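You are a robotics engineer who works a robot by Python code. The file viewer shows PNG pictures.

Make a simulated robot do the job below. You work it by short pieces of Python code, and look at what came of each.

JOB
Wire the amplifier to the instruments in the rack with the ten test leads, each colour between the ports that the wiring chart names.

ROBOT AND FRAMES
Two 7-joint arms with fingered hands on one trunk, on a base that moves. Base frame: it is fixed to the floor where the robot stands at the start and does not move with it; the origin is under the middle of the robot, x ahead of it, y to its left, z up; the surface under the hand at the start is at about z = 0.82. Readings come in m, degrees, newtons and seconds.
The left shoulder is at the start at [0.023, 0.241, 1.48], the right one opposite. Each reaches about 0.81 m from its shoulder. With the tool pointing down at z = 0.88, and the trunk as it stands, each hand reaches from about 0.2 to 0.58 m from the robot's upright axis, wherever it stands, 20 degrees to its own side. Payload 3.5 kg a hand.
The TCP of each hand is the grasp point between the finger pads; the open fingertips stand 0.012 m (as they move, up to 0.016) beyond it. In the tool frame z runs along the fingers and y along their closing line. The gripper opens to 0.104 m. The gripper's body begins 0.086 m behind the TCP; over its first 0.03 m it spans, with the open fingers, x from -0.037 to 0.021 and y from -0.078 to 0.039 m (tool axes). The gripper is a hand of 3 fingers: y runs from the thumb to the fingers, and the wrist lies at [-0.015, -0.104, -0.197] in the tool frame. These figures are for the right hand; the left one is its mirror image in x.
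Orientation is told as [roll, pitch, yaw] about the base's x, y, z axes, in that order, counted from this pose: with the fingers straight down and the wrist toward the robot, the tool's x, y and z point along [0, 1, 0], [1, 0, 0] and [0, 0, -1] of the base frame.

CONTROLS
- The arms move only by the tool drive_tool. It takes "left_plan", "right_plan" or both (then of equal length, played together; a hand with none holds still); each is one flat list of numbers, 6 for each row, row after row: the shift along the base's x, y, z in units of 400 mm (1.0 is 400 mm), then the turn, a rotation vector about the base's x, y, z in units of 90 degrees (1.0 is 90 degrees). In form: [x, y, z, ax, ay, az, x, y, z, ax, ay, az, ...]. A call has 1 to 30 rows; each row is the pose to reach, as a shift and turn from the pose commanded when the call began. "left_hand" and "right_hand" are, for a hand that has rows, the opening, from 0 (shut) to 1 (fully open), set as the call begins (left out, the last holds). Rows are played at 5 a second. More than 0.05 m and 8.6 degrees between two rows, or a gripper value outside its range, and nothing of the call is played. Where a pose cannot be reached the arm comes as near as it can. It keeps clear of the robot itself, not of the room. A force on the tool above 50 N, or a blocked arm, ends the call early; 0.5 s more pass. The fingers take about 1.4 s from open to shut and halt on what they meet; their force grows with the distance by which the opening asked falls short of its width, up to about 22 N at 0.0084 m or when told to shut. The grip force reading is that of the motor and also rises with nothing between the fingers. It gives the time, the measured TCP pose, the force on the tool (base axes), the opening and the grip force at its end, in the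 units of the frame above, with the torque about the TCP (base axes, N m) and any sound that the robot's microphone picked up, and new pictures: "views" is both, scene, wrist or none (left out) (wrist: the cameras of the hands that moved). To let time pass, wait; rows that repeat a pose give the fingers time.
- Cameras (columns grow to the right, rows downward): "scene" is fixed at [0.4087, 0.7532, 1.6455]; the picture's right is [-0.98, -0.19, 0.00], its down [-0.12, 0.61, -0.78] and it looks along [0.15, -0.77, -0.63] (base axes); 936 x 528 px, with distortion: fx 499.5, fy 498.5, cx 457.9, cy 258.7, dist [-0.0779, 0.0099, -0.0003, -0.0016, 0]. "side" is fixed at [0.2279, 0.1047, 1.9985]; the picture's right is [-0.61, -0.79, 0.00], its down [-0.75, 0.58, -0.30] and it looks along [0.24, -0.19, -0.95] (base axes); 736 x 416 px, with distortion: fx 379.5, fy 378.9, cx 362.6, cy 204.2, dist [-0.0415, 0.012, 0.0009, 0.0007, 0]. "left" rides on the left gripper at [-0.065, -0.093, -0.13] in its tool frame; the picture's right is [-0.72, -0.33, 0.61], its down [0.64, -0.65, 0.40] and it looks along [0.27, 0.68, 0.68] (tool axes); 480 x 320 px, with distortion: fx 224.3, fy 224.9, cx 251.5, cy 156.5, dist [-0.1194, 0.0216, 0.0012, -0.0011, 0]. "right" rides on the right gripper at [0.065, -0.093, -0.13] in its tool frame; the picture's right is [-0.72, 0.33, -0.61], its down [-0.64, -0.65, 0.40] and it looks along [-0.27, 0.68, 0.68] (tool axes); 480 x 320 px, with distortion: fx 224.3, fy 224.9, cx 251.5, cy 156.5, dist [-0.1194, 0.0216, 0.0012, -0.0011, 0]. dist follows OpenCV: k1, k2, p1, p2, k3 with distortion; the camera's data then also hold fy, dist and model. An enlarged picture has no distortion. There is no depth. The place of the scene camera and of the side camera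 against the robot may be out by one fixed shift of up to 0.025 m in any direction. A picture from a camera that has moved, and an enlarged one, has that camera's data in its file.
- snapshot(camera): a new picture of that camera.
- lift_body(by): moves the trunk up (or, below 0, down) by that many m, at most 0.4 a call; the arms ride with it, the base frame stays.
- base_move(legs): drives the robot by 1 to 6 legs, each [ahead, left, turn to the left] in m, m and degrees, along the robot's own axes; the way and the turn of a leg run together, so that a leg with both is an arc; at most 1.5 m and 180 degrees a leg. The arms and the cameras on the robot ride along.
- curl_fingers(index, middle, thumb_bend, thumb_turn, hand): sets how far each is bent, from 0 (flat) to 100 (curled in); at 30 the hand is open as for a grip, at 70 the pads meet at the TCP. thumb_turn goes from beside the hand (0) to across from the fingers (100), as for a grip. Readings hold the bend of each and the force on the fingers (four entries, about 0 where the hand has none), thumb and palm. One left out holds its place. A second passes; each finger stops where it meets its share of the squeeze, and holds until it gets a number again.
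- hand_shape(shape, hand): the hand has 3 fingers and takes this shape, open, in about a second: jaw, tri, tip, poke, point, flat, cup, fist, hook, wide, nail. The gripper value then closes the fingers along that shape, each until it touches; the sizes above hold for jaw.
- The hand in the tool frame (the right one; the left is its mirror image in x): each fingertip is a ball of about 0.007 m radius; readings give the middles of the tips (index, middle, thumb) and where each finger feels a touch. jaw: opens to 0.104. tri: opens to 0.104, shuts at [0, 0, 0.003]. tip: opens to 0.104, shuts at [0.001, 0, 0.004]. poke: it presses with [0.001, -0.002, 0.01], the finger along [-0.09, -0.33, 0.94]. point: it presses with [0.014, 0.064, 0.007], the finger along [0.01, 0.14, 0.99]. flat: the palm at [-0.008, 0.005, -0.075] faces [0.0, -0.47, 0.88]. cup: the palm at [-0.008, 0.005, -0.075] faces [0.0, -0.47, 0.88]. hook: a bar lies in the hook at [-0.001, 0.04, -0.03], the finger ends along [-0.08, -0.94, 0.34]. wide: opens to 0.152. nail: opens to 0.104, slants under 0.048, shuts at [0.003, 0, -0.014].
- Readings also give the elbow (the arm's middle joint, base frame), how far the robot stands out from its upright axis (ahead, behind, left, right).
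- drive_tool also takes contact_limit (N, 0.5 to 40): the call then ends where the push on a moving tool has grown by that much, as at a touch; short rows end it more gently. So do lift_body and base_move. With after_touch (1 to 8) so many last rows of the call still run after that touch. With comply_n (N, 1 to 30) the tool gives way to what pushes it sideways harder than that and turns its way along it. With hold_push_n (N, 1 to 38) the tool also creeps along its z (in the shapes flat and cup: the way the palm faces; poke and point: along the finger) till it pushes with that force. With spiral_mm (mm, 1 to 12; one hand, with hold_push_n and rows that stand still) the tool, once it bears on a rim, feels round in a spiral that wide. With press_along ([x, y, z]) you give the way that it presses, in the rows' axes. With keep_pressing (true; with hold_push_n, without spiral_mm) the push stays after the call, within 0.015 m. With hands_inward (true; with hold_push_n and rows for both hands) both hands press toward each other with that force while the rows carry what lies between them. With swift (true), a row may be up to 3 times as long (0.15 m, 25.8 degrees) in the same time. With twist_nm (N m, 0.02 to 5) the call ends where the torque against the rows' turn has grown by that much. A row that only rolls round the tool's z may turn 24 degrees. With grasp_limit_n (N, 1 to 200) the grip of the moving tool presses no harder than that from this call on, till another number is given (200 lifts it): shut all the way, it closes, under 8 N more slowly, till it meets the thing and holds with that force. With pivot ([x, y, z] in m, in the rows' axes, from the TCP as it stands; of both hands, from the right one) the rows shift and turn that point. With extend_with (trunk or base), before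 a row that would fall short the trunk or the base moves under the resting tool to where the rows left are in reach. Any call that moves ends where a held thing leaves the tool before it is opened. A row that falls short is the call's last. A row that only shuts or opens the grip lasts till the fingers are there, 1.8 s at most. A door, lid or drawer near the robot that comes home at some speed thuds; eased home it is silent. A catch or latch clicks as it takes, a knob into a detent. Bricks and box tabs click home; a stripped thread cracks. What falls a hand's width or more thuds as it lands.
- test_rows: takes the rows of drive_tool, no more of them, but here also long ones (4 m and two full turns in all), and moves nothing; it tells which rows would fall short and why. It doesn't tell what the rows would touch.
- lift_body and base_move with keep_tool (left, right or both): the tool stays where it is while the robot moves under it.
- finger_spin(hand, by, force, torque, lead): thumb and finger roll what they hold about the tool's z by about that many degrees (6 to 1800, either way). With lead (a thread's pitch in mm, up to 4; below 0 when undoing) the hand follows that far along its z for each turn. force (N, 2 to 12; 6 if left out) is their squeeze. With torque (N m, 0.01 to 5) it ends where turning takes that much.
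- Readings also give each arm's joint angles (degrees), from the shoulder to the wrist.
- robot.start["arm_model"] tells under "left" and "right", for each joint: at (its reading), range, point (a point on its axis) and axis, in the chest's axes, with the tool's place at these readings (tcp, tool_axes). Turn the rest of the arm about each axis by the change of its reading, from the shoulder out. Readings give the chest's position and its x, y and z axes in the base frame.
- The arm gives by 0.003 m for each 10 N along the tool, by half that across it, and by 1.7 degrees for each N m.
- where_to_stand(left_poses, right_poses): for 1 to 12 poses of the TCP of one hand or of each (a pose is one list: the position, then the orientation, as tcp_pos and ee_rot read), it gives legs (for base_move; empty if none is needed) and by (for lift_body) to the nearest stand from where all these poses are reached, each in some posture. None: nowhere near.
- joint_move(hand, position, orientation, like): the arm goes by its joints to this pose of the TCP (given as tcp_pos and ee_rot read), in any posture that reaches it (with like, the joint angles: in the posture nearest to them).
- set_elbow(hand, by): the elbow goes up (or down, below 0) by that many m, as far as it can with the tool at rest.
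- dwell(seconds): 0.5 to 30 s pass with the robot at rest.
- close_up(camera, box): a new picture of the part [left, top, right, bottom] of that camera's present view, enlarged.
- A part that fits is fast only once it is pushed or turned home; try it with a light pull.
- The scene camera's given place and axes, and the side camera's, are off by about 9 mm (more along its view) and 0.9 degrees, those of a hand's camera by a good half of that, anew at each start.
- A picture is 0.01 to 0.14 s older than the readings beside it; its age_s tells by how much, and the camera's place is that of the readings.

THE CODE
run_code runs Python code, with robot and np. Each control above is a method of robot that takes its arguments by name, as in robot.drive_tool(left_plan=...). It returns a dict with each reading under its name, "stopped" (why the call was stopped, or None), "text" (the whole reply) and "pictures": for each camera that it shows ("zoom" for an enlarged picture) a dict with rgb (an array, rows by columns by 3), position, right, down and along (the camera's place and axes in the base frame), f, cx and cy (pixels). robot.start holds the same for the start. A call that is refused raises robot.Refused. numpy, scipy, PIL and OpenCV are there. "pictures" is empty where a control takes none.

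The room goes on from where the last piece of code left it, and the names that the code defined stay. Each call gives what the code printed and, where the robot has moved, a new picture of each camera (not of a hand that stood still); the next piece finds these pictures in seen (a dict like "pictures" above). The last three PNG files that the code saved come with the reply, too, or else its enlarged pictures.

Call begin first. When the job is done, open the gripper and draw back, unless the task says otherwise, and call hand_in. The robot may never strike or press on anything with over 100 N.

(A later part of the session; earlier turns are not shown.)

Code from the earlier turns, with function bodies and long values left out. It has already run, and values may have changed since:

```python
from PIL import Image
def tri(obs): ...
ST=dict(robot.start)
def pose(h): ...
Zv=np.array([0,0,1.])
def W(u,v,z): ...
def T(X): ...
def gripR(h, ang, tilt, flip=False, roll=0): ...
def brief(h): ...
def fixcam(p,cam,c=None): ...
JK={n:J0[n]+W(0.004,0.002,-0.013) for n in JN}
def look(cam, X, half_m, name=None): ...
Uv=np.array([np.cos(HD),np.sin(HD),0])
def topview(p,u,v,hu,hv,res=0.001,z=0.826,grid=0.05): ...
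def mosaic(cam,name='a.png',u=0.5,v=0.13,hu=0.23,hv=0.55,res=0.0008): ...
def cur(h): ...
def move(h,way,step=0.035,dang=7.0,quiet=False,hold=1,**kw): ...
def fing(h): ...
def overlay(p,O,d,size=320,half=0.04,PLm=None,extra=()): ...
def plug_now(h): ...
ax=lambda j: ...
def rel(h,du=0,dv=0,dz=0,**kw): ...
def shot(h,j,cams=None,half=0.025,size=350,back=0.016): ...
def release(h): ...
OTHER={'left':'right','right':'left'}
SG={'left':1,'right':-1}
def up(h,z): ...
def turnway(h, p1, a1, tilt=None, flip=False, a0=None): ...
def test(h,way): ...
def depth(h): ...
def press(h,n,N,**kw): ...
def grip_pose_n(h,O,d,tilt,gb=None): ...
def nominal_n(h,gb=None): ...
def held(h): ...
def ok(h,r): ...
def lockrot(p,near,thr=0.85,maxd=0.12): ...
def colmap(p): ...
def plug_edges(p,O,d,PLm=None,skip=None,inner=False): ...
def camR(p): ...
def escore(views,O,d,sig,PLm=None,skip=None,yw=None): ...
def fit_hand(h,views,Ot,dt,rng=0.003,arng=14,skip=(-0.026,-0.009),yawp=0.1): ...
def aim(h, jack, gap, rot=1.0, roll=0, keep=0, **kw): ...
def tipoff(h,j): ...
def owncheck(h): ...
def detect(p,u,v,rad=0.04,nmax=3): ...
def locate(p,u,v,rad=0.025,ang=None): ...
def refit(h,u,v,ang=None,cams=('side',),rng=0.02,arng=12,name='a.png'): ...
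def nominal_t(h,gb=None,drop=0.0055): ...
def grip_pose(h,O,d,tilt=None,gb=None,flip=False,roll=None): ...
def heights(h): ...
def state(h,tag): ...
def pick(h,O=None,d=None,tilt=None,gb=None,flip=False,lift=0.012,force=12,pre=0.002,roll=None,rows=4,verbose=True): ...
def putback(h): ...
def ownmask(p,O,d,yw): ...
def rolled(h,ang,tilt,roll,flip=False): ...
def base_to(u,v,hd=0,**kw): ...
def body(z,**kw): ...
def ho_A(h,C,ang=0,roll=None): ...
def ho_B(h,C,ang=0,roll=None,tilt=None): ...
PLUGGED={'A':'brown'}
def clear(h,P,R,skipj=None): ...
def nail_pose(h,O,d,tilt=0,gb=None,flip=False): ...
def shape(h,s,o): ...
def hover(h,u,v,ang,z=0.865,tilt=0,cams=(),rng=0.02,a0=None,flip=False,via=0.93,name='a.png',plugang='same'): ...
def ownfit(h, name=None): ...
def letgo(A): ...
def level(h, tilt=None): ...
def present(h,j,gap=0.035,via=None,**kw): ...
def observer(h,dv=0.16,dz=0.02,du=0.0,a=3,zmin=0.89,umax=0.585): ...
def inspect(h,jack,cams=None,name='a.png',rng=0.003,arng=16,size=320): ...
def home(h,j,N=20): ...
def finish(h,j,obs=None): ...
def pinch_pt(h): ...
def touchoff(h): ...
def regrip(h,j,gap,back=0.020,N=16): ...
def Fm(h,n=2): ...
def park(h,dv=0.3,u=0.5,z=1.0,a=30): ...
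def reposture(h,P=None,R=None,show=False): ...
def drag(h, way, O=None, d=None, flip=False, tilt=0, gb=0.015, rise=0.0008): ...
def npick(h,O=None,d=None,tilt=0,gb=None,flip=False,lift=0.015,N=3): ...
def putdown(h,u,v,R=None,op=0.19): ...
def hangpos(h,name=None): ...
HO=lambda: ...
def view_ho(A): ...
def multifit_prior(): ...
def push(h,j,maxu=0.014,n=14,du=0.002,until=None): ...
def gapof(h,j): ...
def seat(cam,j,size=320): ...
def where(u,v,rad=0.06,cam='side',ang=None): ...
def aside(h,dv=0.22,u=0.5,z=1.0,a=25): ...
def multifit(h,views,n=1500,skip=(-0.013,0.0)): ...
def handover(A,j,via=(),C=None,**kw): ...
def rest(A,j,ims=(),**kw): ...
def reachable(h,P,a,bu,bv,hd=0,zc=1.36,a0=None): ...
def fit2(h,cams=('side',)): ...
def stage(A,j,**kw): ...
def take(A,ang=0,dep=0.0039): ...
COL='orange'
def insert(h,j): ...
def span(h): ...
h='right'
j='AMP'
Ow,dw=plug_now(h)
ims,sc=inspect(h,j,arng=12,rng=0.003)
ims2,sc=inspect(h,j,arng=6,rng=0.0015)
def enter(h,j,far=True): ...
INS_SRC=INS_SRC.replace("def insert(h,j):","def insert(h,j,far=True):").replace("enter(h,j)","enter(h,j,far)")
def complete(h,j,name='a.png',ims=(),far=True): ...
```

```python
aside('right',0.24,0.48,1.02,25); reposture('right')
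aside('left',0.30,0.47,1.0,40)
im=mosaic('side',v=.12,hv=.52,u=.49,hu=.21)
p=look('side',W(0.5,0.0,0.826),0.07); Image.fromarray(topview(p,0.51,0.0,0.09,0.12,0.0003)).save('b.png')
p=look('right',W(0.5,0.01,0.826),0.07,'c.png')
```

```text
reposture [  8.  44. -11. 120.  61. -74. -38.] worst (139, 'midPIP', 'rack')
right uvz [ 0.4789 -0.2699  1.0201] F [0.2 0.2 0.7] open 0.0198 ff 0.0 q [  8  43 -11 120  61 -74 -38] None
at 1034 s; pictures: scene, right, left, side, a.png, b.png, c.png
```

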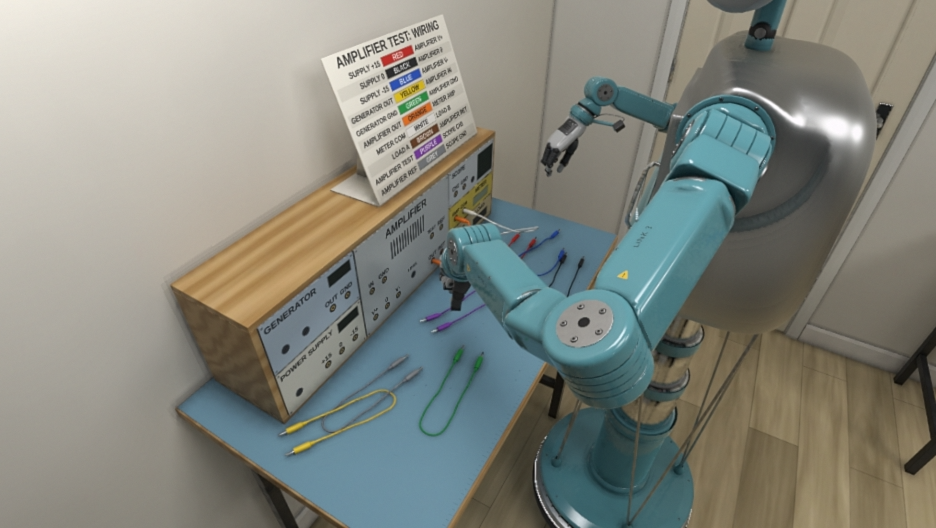

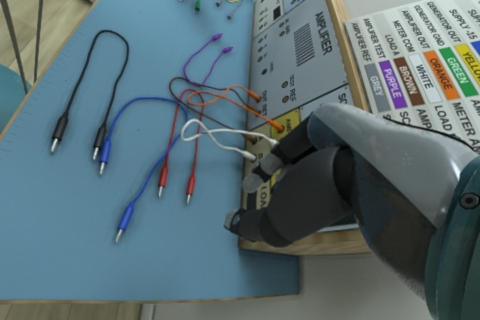

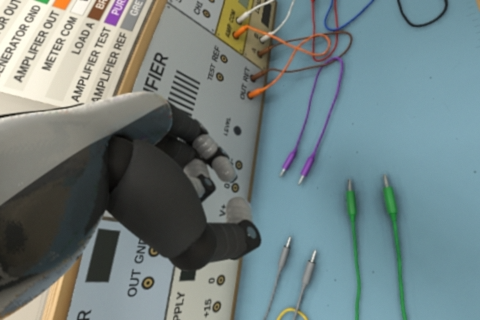

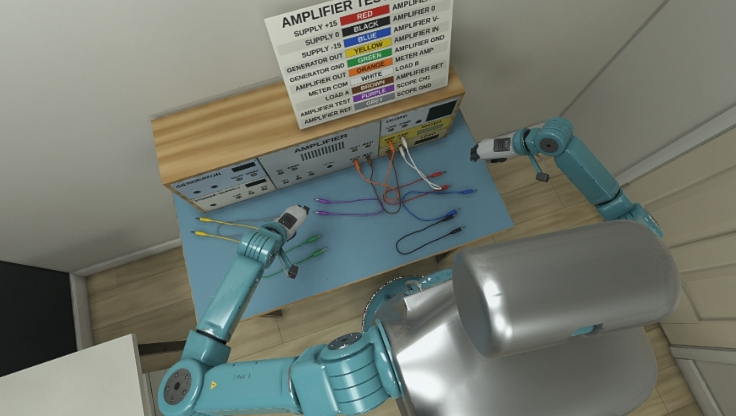

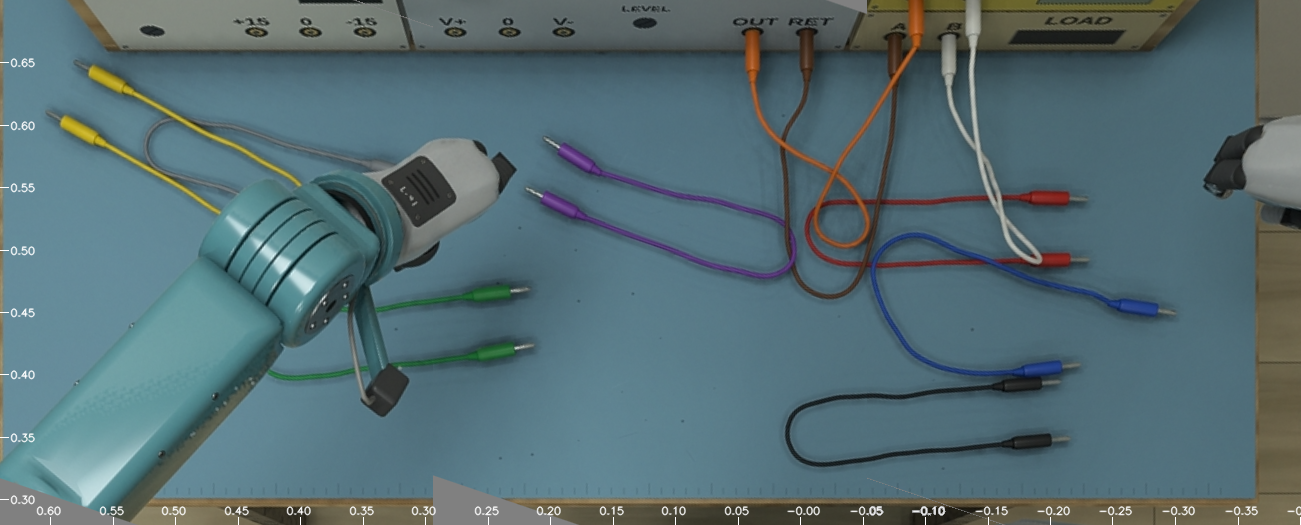

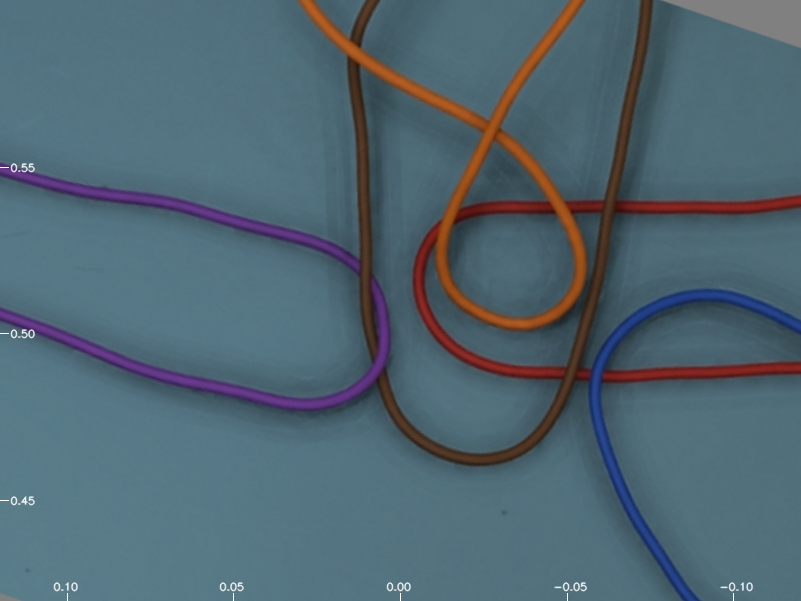

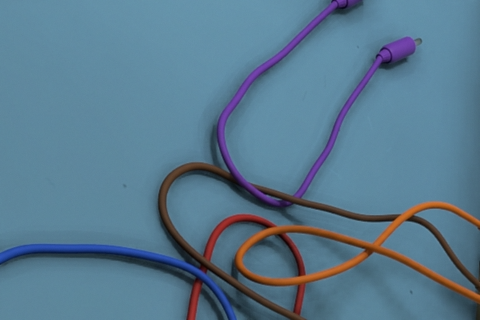

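```python
COL='purple'
base_to(0.082,0.04,0)
shape('left','nail',0.17)
s=hover('left',0.540,0.193,63,z=.89,tilt=0,rng=.012)
```

```text
base [0.084 0.035 0.935] None
left uvz [0.5402 0.1906 0.8881] F [0.2 0.2 0.6] open 0.0179 ff 0.0 q [ 23  30 -44  93  27 -52  15] err [ 0.2 -2.4 -1.9] 0.2
plug front [0.5412 0.2056 0.824 ] centre [0.534 0.192] ang 63.3 score 0.52
at 1038 s; pictures: scene, right, left, side, a.png
```

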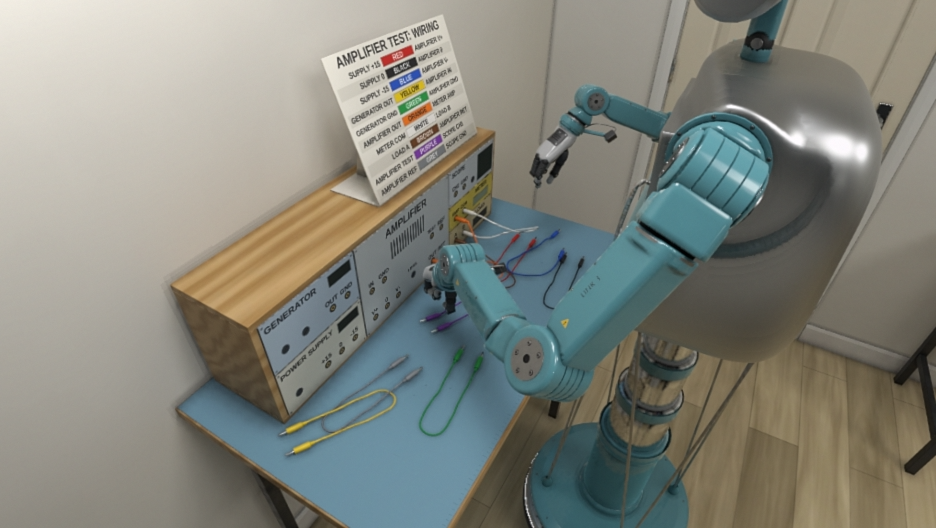

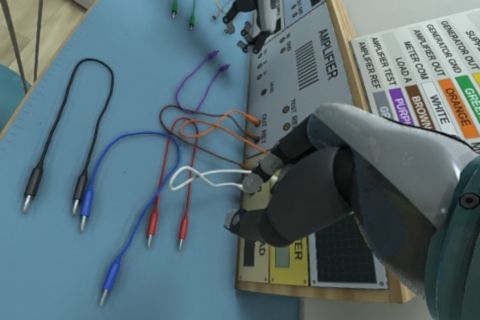

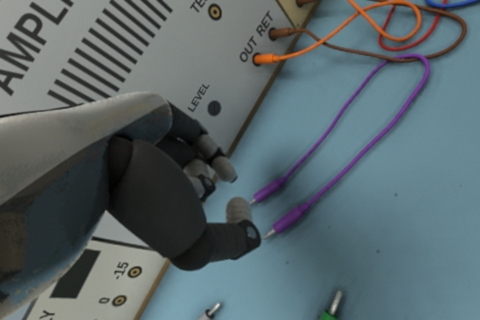

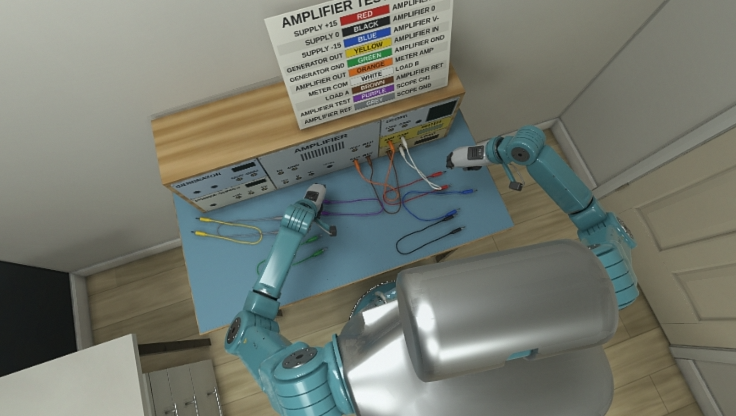

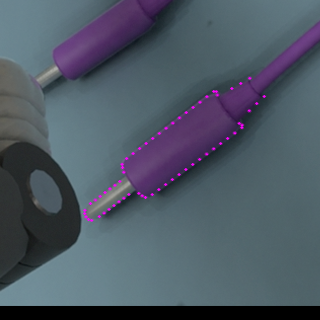

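```python
if npick('left'):
    ownfit('left','a.png')
    ok('left',move('left',[(W(0.52,0.17,0.88),None),(W(0.45,0.06,0.98),gripR('left',30,0)),(W(0.43,0.02,1.06),gripR('left',10,0))],step=0.018,dang=5))
```

```text
picked z 0.8254 Fz 0.2 tips above table [19.8 21.8] depth 0.0 open 0.0039 ff 22.3 19.4 18.2 touch [-0.0028, 0.004, -0.0108] [-0.0011, -0.0064, -0.0124]
own fit: pinch 4.9 mm behind front, height -2.9, pitch 6.9, score 0.31
left uvz [0.4288 0.02   1.0581] F [-0.3 -0.4  0.2] open 0.0027 ff 22.2 q [ 43  19 -56 114  56 -79  -9] err [-1.2  0.  -1.9] 0.4
at 1053 s; pictures: scene, left, side, a.png
```

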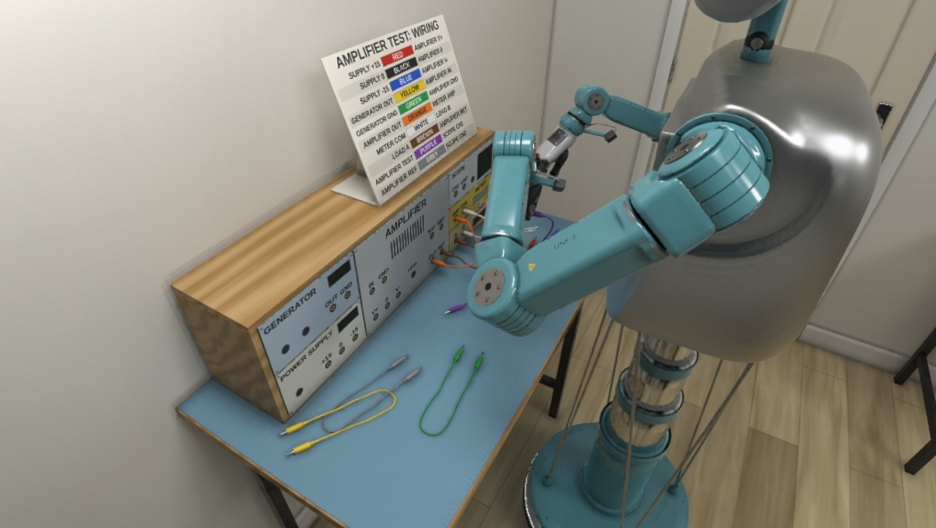

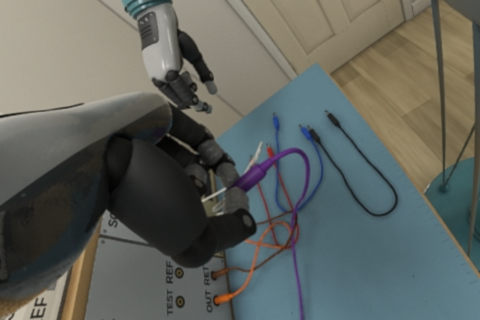

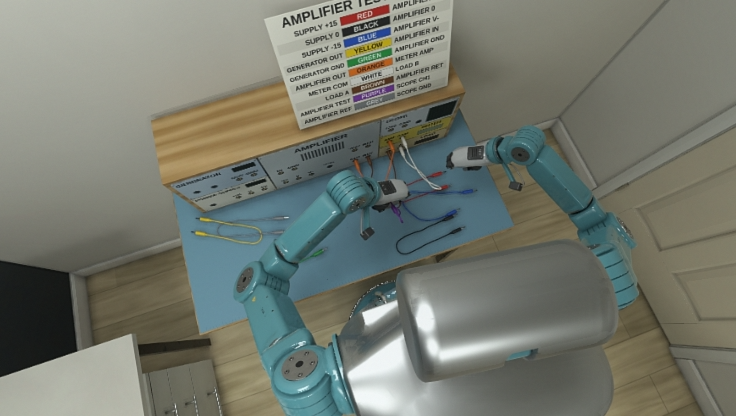

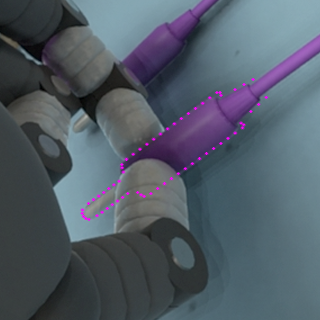

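```python
body(1.47); fing('left'); print(brief('left'))
look('right',W(0.47,0.03,0.86),0.12,'a.png')
body(1.57); fing('left'); print(brief('left'))
look('right',W(0.47,0.03,0.88),0.13,'b.png');
```

```text
chest [0.089 0.039 1.47 ] None
  open 0.0021 ff 22.7 [20.0, 0.0, 0.0, 0.1, 24.2, 0.0] tips [[-0.0035, 0.0065, -0.0125], [0.0096, -0.0035, -0.059], [-0.0032, -0.0106, -0.0153]] touch [[-0.0019, 0.0031, -0.0106], None, [-0.0034, -0.0061, -0.0119]]
left uvz [0.4294 0.0204 1.1647] F [ 0.2  0.1 -0.5] open 0.0021 ff 22.7 q [ 45  21 -59 112  58 -76  -9]
chest [0.085 0.039 1.568] None
  open 0.002 ff 22.2 [20.0, 0.0, 0.0, 0.0, 24.1, 0.0] tips [[-0.0036, 0.0081, -0.0131], [0.0096, -0.0035, -0.059], [-0.0032, -0.0106, -0.0153]] touch [[-0.0023, 0.0032, -0.0117], None, [-0.0038, -0.0058, -0.0107]]
left uvz [0.4299 0.0203 1.2636] F [-0.1 -0.   0.3] open 0.002 ff 22.2 q [ 46  21 -60 111  59 -75  -9]
at 1058 s; pictures: scene, right, left, side, a.png, b.png
```

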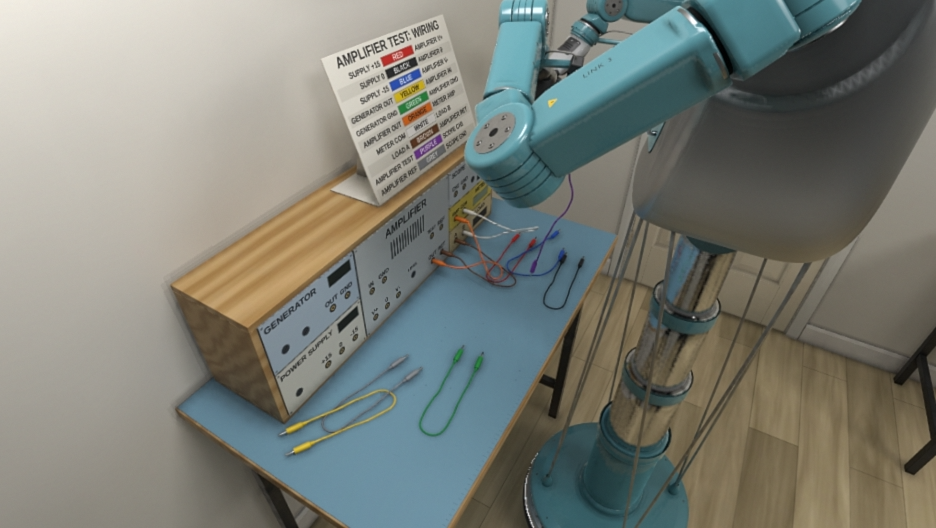

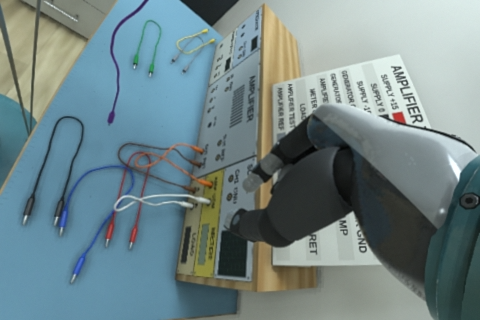

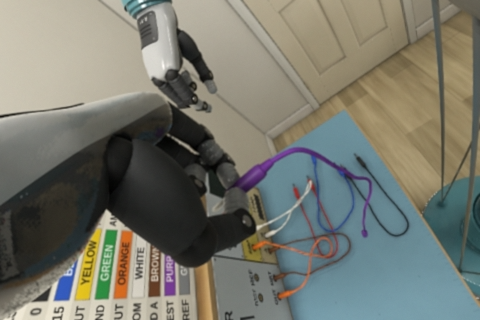

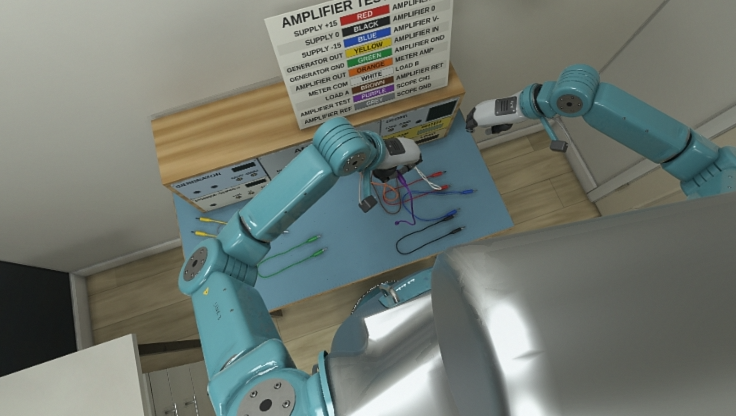

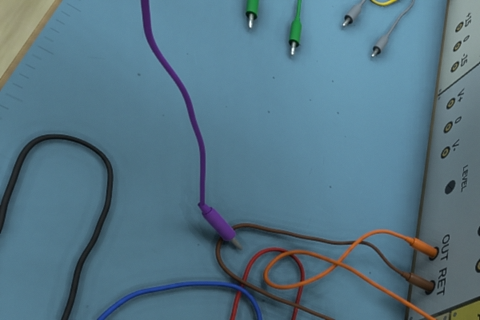

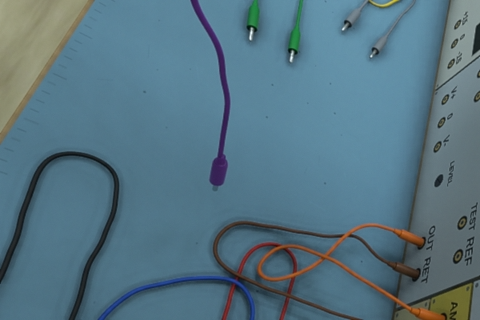

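```python
ps=fixcam(seen['scene'],'scene'); pr=fixcam(seen['right'],'right')
X=tri([(ps,(532,273)),(pr,(109,124))]); print(X, T(X[0]) if isinstance(X,tuple) else T(X))
```

```text
(array([ 0.389 , -0.1455,  0.889 ]), [0.00023461603949364253, 0.00023461603949364587]) [ 0.4152 -0.0078  0.889 ]
at 1058 s; pictures: none, as the robot has not moved
```

```python
h='left'
ok(h,move(h,[(W(0.49,0.195,1.25),None)],step=0.012,hold=6))
ok(h,move(h,[(W(0.49,0.19,1.20),None),(W(0.49,0.14,1.165),None),(W(0.48,0.07,1.10),None)],step=0.010,hold=2))
body(1.36,keep_tool='left'); print(brief('left'),brief('right'))
```

```text
left uvz [0.4883 0.1935 1.2527] F [0.7 0.1 0.1] open 0.002 ff 21.6 q [ 43  44 -49 104  81 -71 -37] err [-1.7 -1.5  2.7] 0.0
left uvz [0.4787 0.0685 1.1022] F [0.6 0.4 0.5] open 0.0025 ff 21.9 q [ 35  21 -60  83  63 -56 -40] err [-1.3 -1.5  2.2] 0.0
chest [0.098 0.038 1.364] None
left uvz [0.4797 0.0705 1.1029] F [0.6 0.2 0.5] open 0.0025 ff 22.0 q [ 52  26 -52 110  70 -79 -15] right uvz [ 0.4796 -0.2002  1.0207] F [ 0.4 -0.2  0. ] open 0.0198 ff 0.0 q [ 21  62 -35 120  67 -54 -28]
at 1075 s; pictures: scene, right, left, side
```

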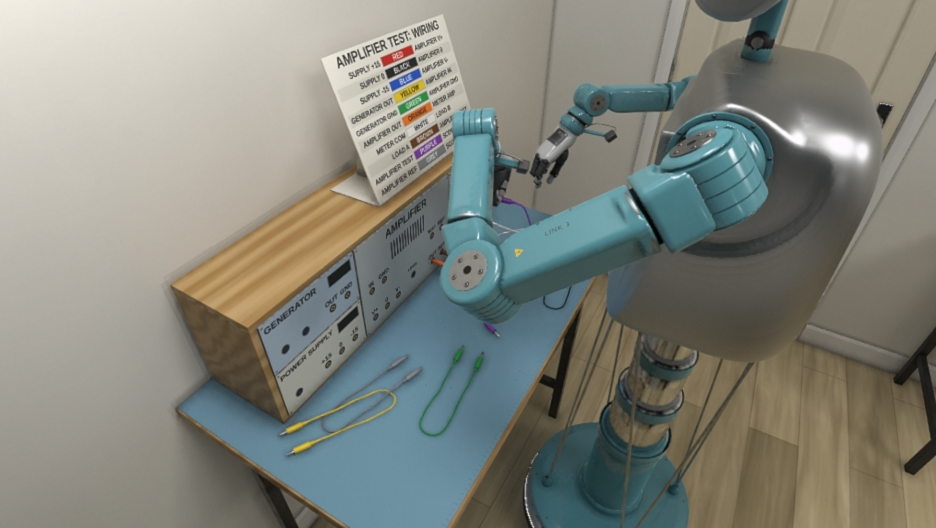

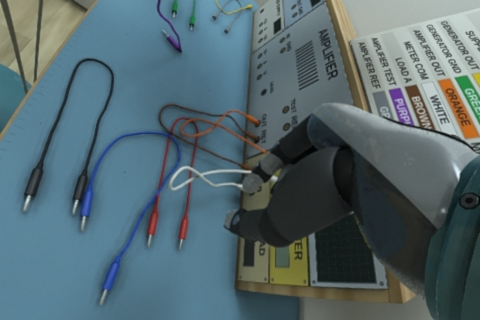

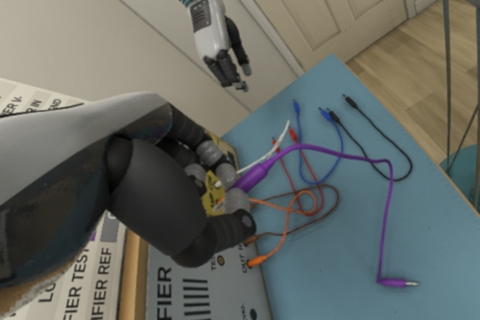

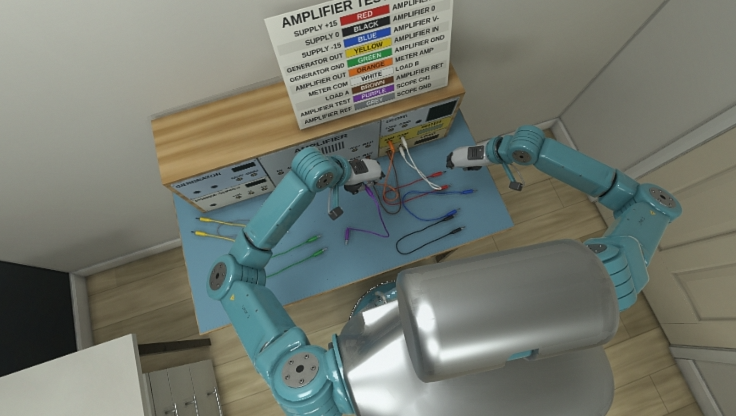

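```python
reposture('right')
def near(h,j,a=14):
    # second look with the pin 7 mm before the port
    o=OTHER[h]; ok(h,aim(h,j,0.007,step=0.008,hold=2,quiet=True))
    P=cur(o)[0]; R=gripR(o,SG[o]*a,25)
    if clear(o,P,R)[0]>12 and test(o,[(P,R)]).startswith('every row'): move(o,[(P,R)],quiet=True)
    return inspect(h,j,name=None,arng=10,rng=0.0025)
def rest(A,j,ims=(),**kw):
    B=OTHER[A]; take(A); im2,sc=stage(A,j,**kw); ims=[i[40:280,40:280] for i in list(ims)+im2]; Image.fromarray(np.hstack(ims)).save('a.png')
    if max(sc)<0.33 or min(sc)<0.22: print('check the fit'); return None
    im3,sc=near(B,j); Image.fromarray(np.hstack(im3)).save('b.png')
    if max(sc)<0.28 or min(sc)<0.18: print('check the near fit'); return None
    return complete(B,j,'b.png',ims=im3,far=False)
A='left'
ok(A,move(A,[ho_A(A,HO())],step=0.015,dang=5,hold=2,quiet=True))
ims,sc=view_ho(A); Image.fromarray(np.hstack(ims)).save('a.png'); fing('left')
```

```text
reposture [  8.  44. -12. 120.  61. -73. -38.] worst (137, 'midPIP', 'rack')
right uvz [ 0.4799 -0.2014  1.0207] F [ 0.2 -0.   0.9] open 0.0198 ff 0.0 q [  9  46 -13 120  62 -71 -37] None
held: pinch 5.7 behind front, height -3.4, side 0.6, pitch 5 yaw -4 [0.31, 0.39, 0.25]
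  open 0.0026 ff 21.5 [21.7, 0.1, 0.0, 0.0, 25.4, 0.0] tips [[-0.0037, 0.0071, -0.014], [0.0096, -0.0035, -0.059], [-0.0032, -0.0106, -0.0153]] touch [[-0.0005, 0.0022, -0.0104], None, [-0.0024, -0.0059, -0.0114]]
at 1085 s; pictures: scene, right, left, side, a.png
```

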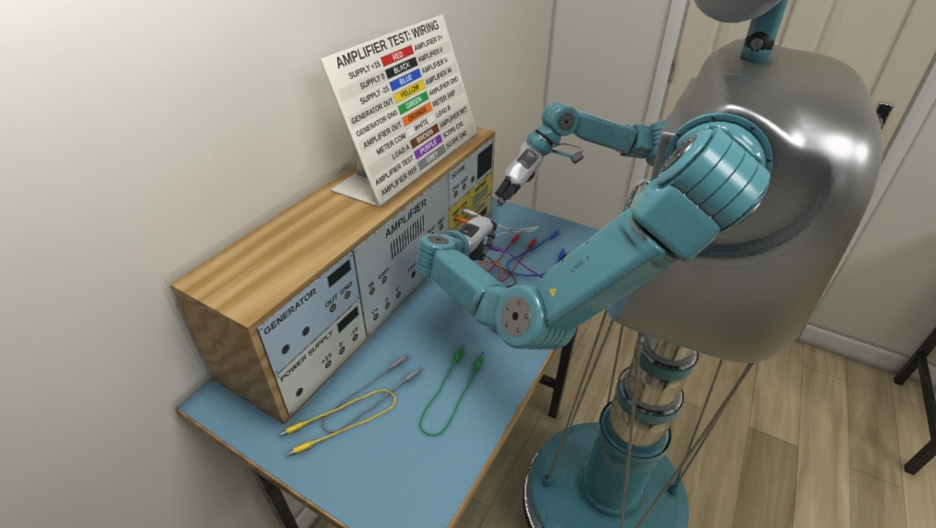

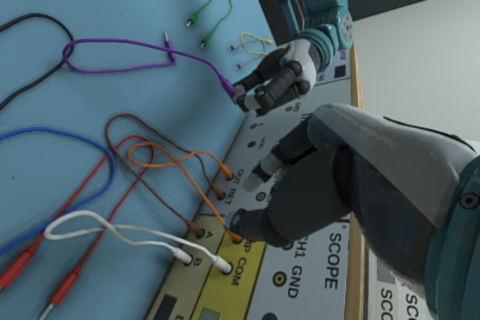

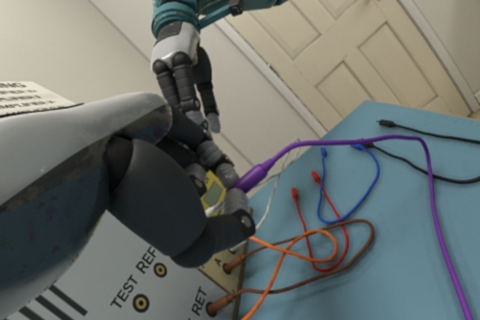

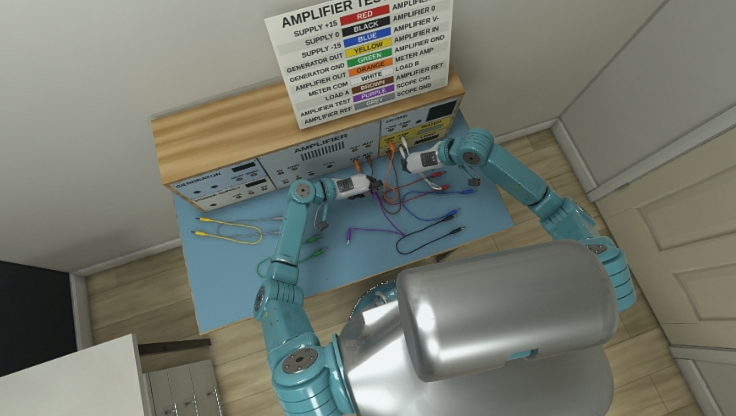

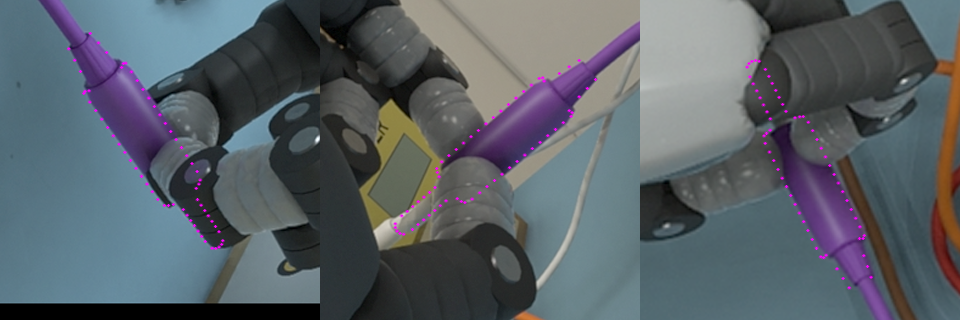

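```python
print(rest('left','TEST',ims)); print(brief('right'))
```

```text
B shut open 0.0012 ff 16.9 touch [0.0004, 0.0035, 0.0044] [-0.0004, -0.0061, 0.0013] A holds True
tilt 35 clear at home (17, 'midPIP', 'rack')
fit [np.float64(0.46), np.float64(0.35)] dx [-0.2 -1.8 -2.7 -1.5 -0.1 -0. ] yaw/pitch [-3.  -0.6] tip-port [-36.   -0.7  -3.7]
fit [np.float64(0.29), np.float64(0.2)] dx [ 0.5 -0.6  0.3  1.9  0.8 -0.3] yaw/pitch [3.7 1.9] tip-port [-5.8  1.7  2.6]
before port [-3.7 -1.1 -1.7]
entered [ 6.8 -1.3 -0.1] F [-0.5 -0.2  0.2]
  push (u/F/Fz) -28/4/-0 -26/4/-1 until span 0.0099 touch -1.0
regrip off [ 0.4 -0.  -0.7] touch 0.5 F [1.  0.2 0.4] open 0.0035
heard snap
  push (u/F/Fz) -27/2/0 -25/7/0 -24/9/-0 -24/12/2 -23/12/0 -18/9/1 snap span 0.0112 touch -0.0
gap TEST right -0.5 mm score 0.38
True
right uvz [0.5799 0.0421 0.9978] F [-0.2  0.7 -0.9] open 0.0221 ff 0.0 q [ 33  16 -45  96  40 -57 -58]
at 1131 s; pictures: scene, right, left, side, a.png, b.png
```

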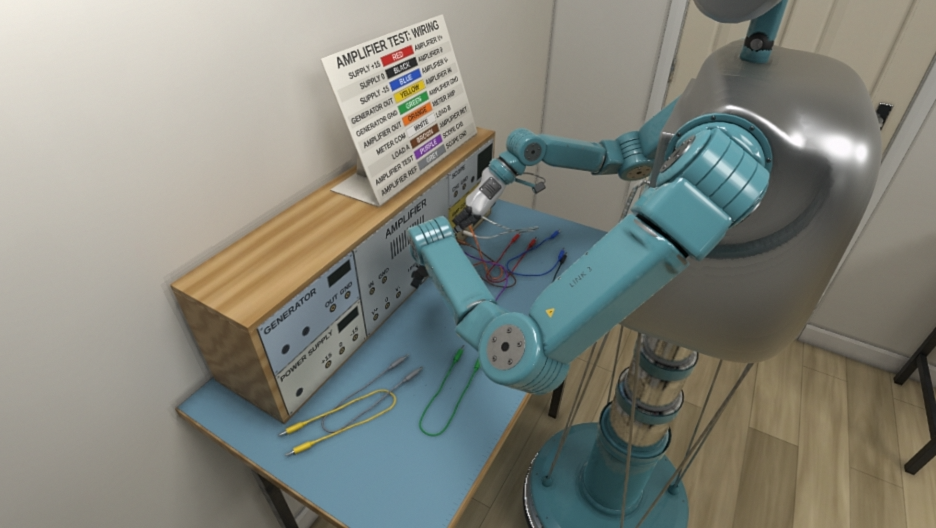

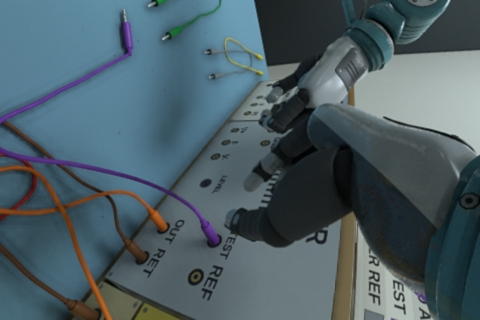

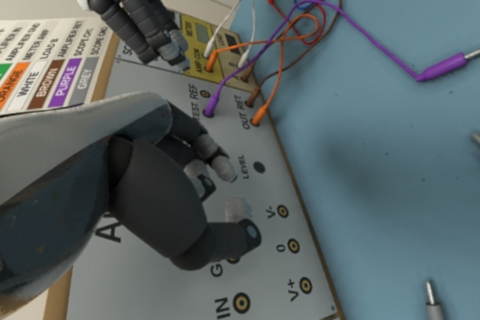

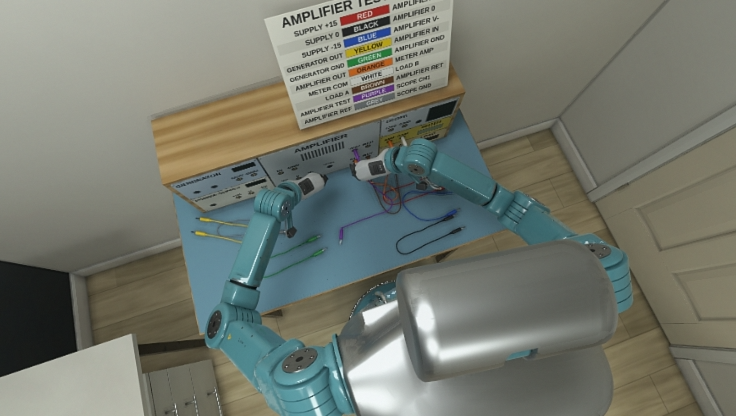

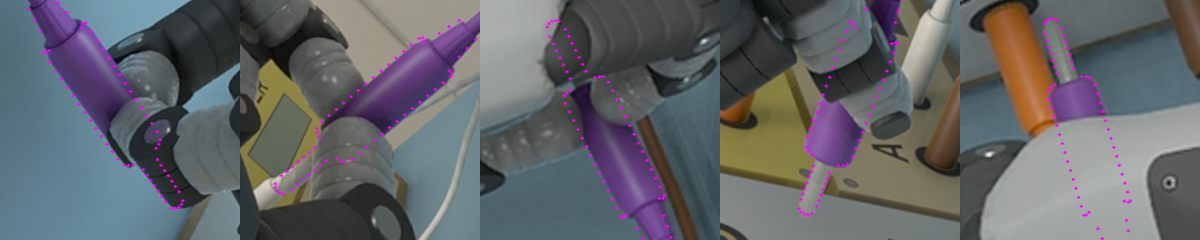

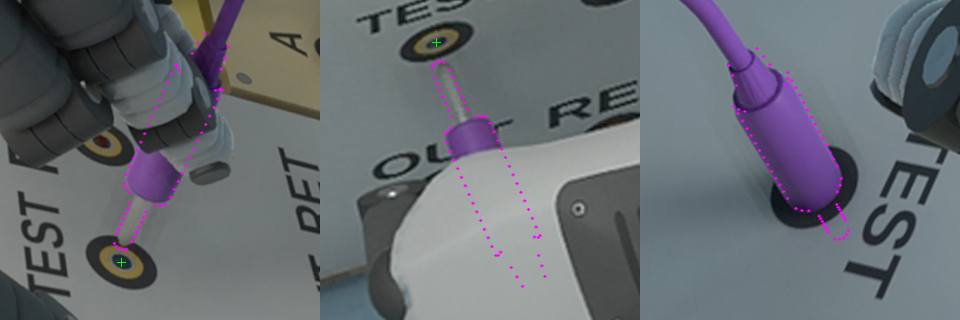

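```python
aside('right',0.24,0.48,1.02,25); reposture('right')
move('left',[(W(0.50,0.22,1.0),gripR('left',14,10))],quiet=True)
move('left',[(W(0.44,0.16,1.03),gripR('left',60,10))],quiet=True)
im=mosaic('side',v=.12,hv=.52,u=.49,hu=.21)
p=look('scene',W(0.55,0.45,0.826),0.14); Image.fromarray(topview(p,0.55,0.44,0.12,0.19,0.0004)).save('b.png')
```

```text
reposture [  8.  44. -11. 119.  62. -73. -38.] worst (139, 'midPIP', 'rack')
right uvz [ 0.4799 -0.2029  1.0185] F [-0.3 -0.2  0.8] open 0.0221 ff 0.0 q [  8  46 -13 120  62 -72 -37] None
at 1137 s; pictures: scene, right, left, side, a.png, b.png
```

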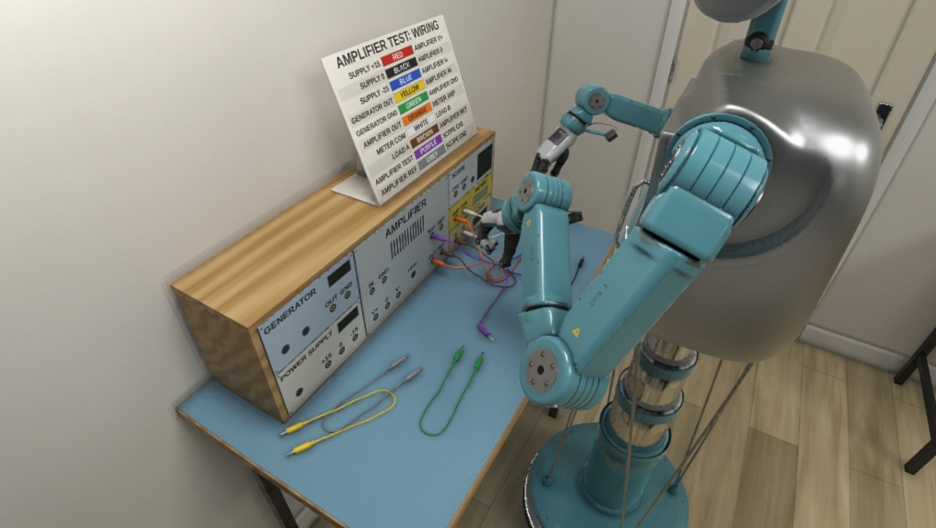

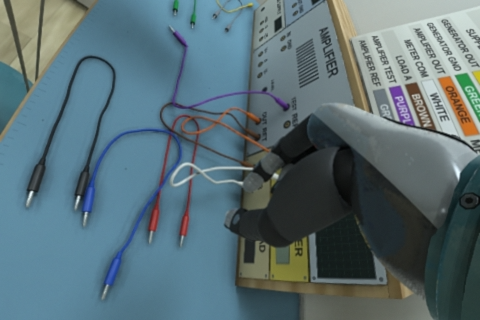

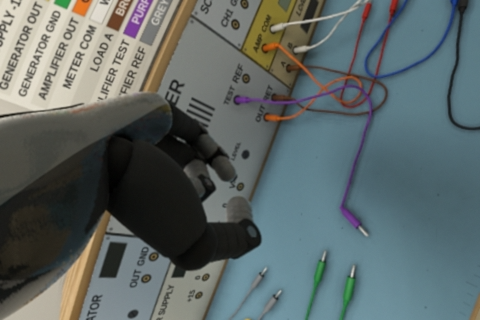

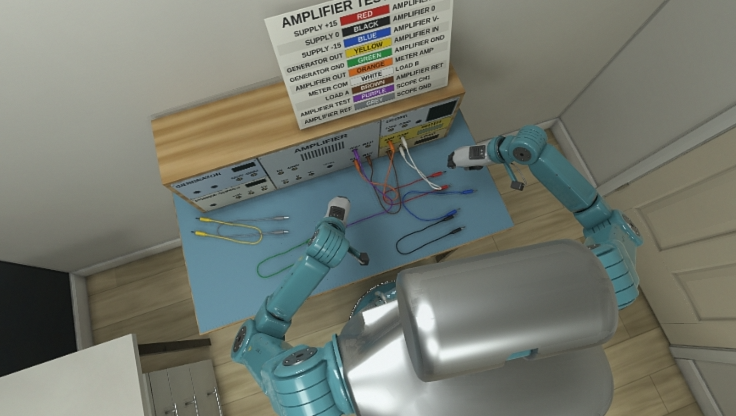

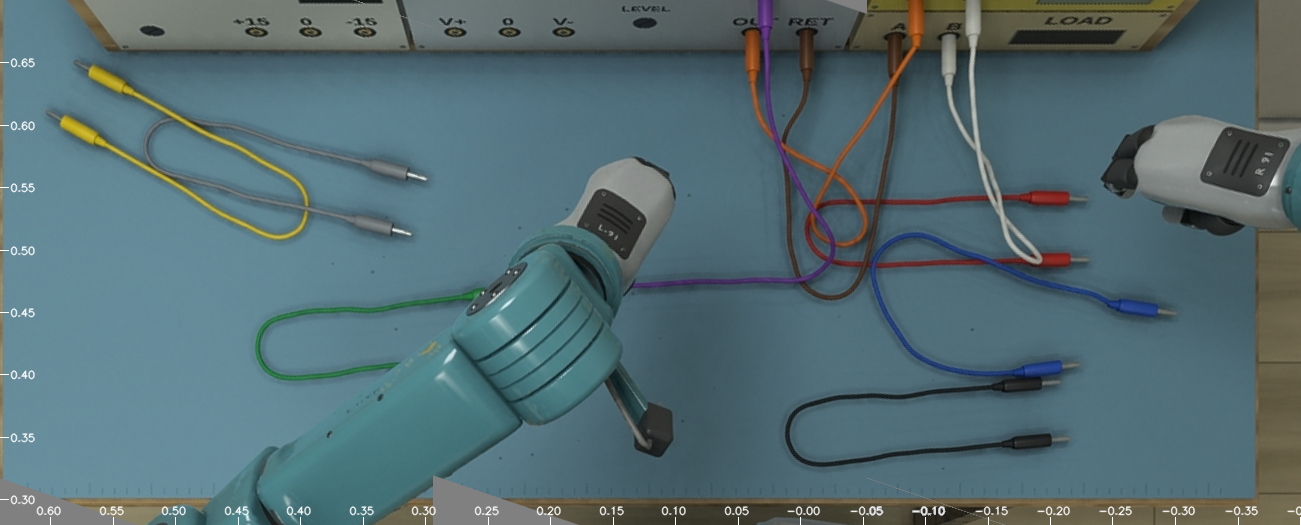

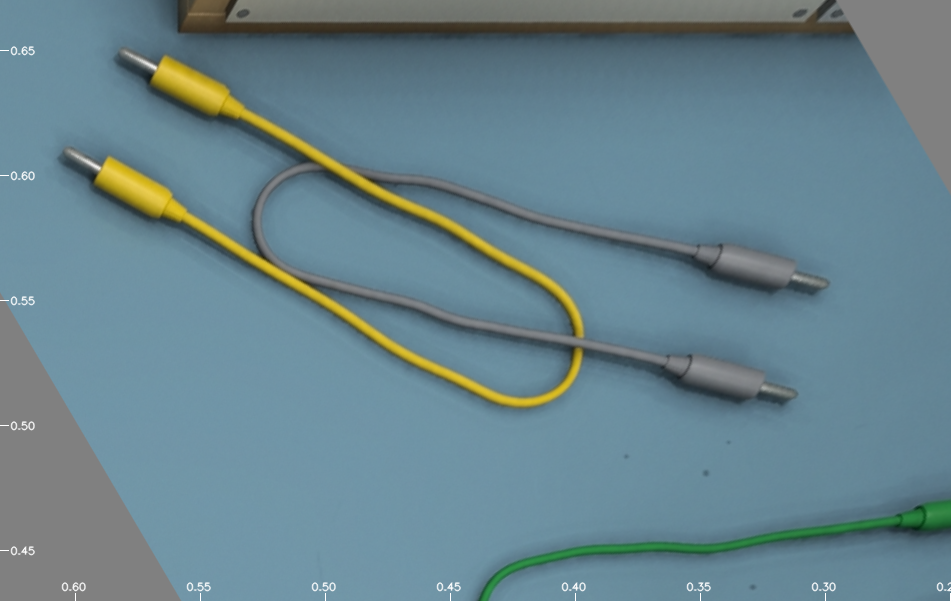

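```python
for bv in (0.36,0.40,0.44): print(bv,reachable('right',W(0.518,0.335,0.815),-104,0.082,bv))
COL='grey'
move('left',[(W(0.44,0.24,1.05),gripR('left',60,10))],quiet=True)
move('right',[(W(0.45,-0.15,1.05),gripR('right',-50,0))],quiet=True)
base_to(0.082,0.42,0); print(ST['stands out'] if 'stands out' in ST else '')
shape('right','nail',0.17)
s=hover('right',0.520,0.341,-104,z=.89,tilt=0,rng=.012)
```

```text
0.36 (0.0, [21, 0, -56, 69, -19, -68, 75], [0.24, 0.14, 1.08])
0.4 (0.0, [18, 6, -52, 75, -17, -67, 71], [0.22, 0.15, 1.08])
0.44 (0.0, [15, 11, -49, 80, -15, -65, 68], [0.21, 0.16, 1.08])
base [0.084 0.417 0.535] None
[0.409, 0.24, 0.514, 0.49]
right uvz [0.5204 0.3401 0.8901] F [ 0.8 -0.1  0.4] open 0.0182 ff 0.1 q [ 17   9 -45  94 -16 -80  61] err [ 0.4 -0.9  0.1] 0.4
plug front [0.5166 0.3255 0.824 ] centre [0.52 0.34] ang -104.4 score 0.49
at 1148 s; pictures: scene, right, left, side, a.png
```

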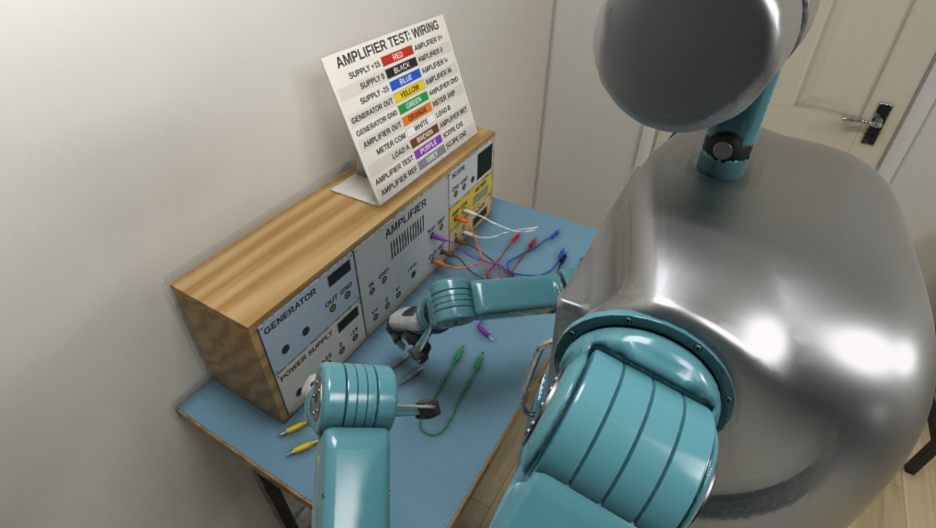

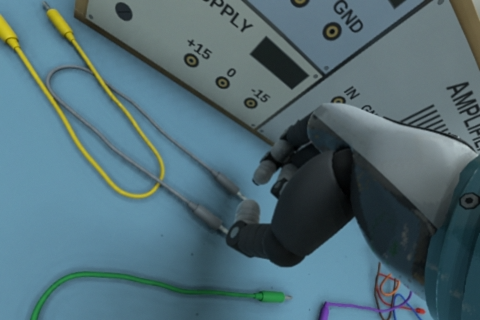

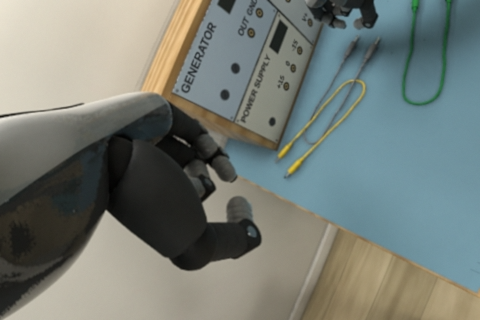

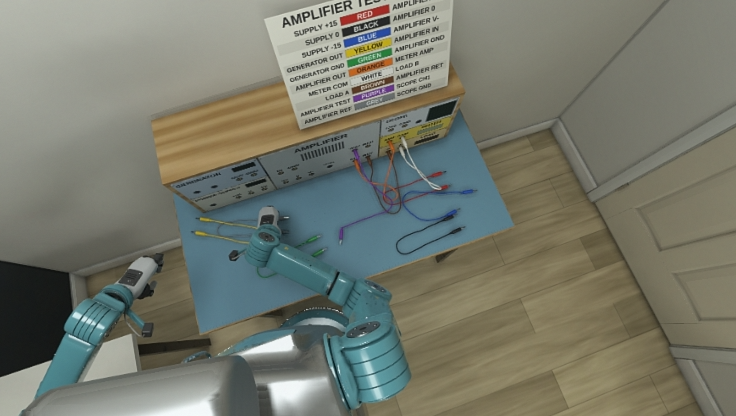

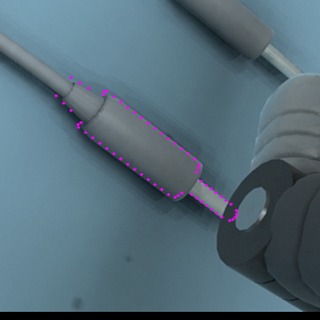

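```python
if npick('right'):
    ownfit('right','a.png')
    ok('right',move('right',[(W(0.51,0.35,0.89),None),(W(0.49,0.39,0.98),gripR('right',-70,0)),(W(0.48,0.42,1.06),gripR('right',-40,0))],step=0.018,dang=5))
    look('left',W(0.55,0.47,0.86),0.16,'b.png')
```

```text
picked z 0.8276 Fz -0.6 tips above table [21.9 22.3] depth 4.1 open 0.0059 ff 4.9 3.0 3.0 touch [0.0027, 0.0034, -0.0118] [0.0026, -0.0066, -0.0117]
own fit: pinch 7.7 mm behind front, height -4.4, pitch -2.8, score 0.34
right uvz [0.4777 0.419  1.0603] F [ 0.3  0.  -0.6] open 0.0035 ff 17.8 q [ 36  17 -48 117  33 -87  13] err [-2.3 -1.   0.3] 0.4
at 1164 s; pictures: scene, right, side, a.png, b.png
```

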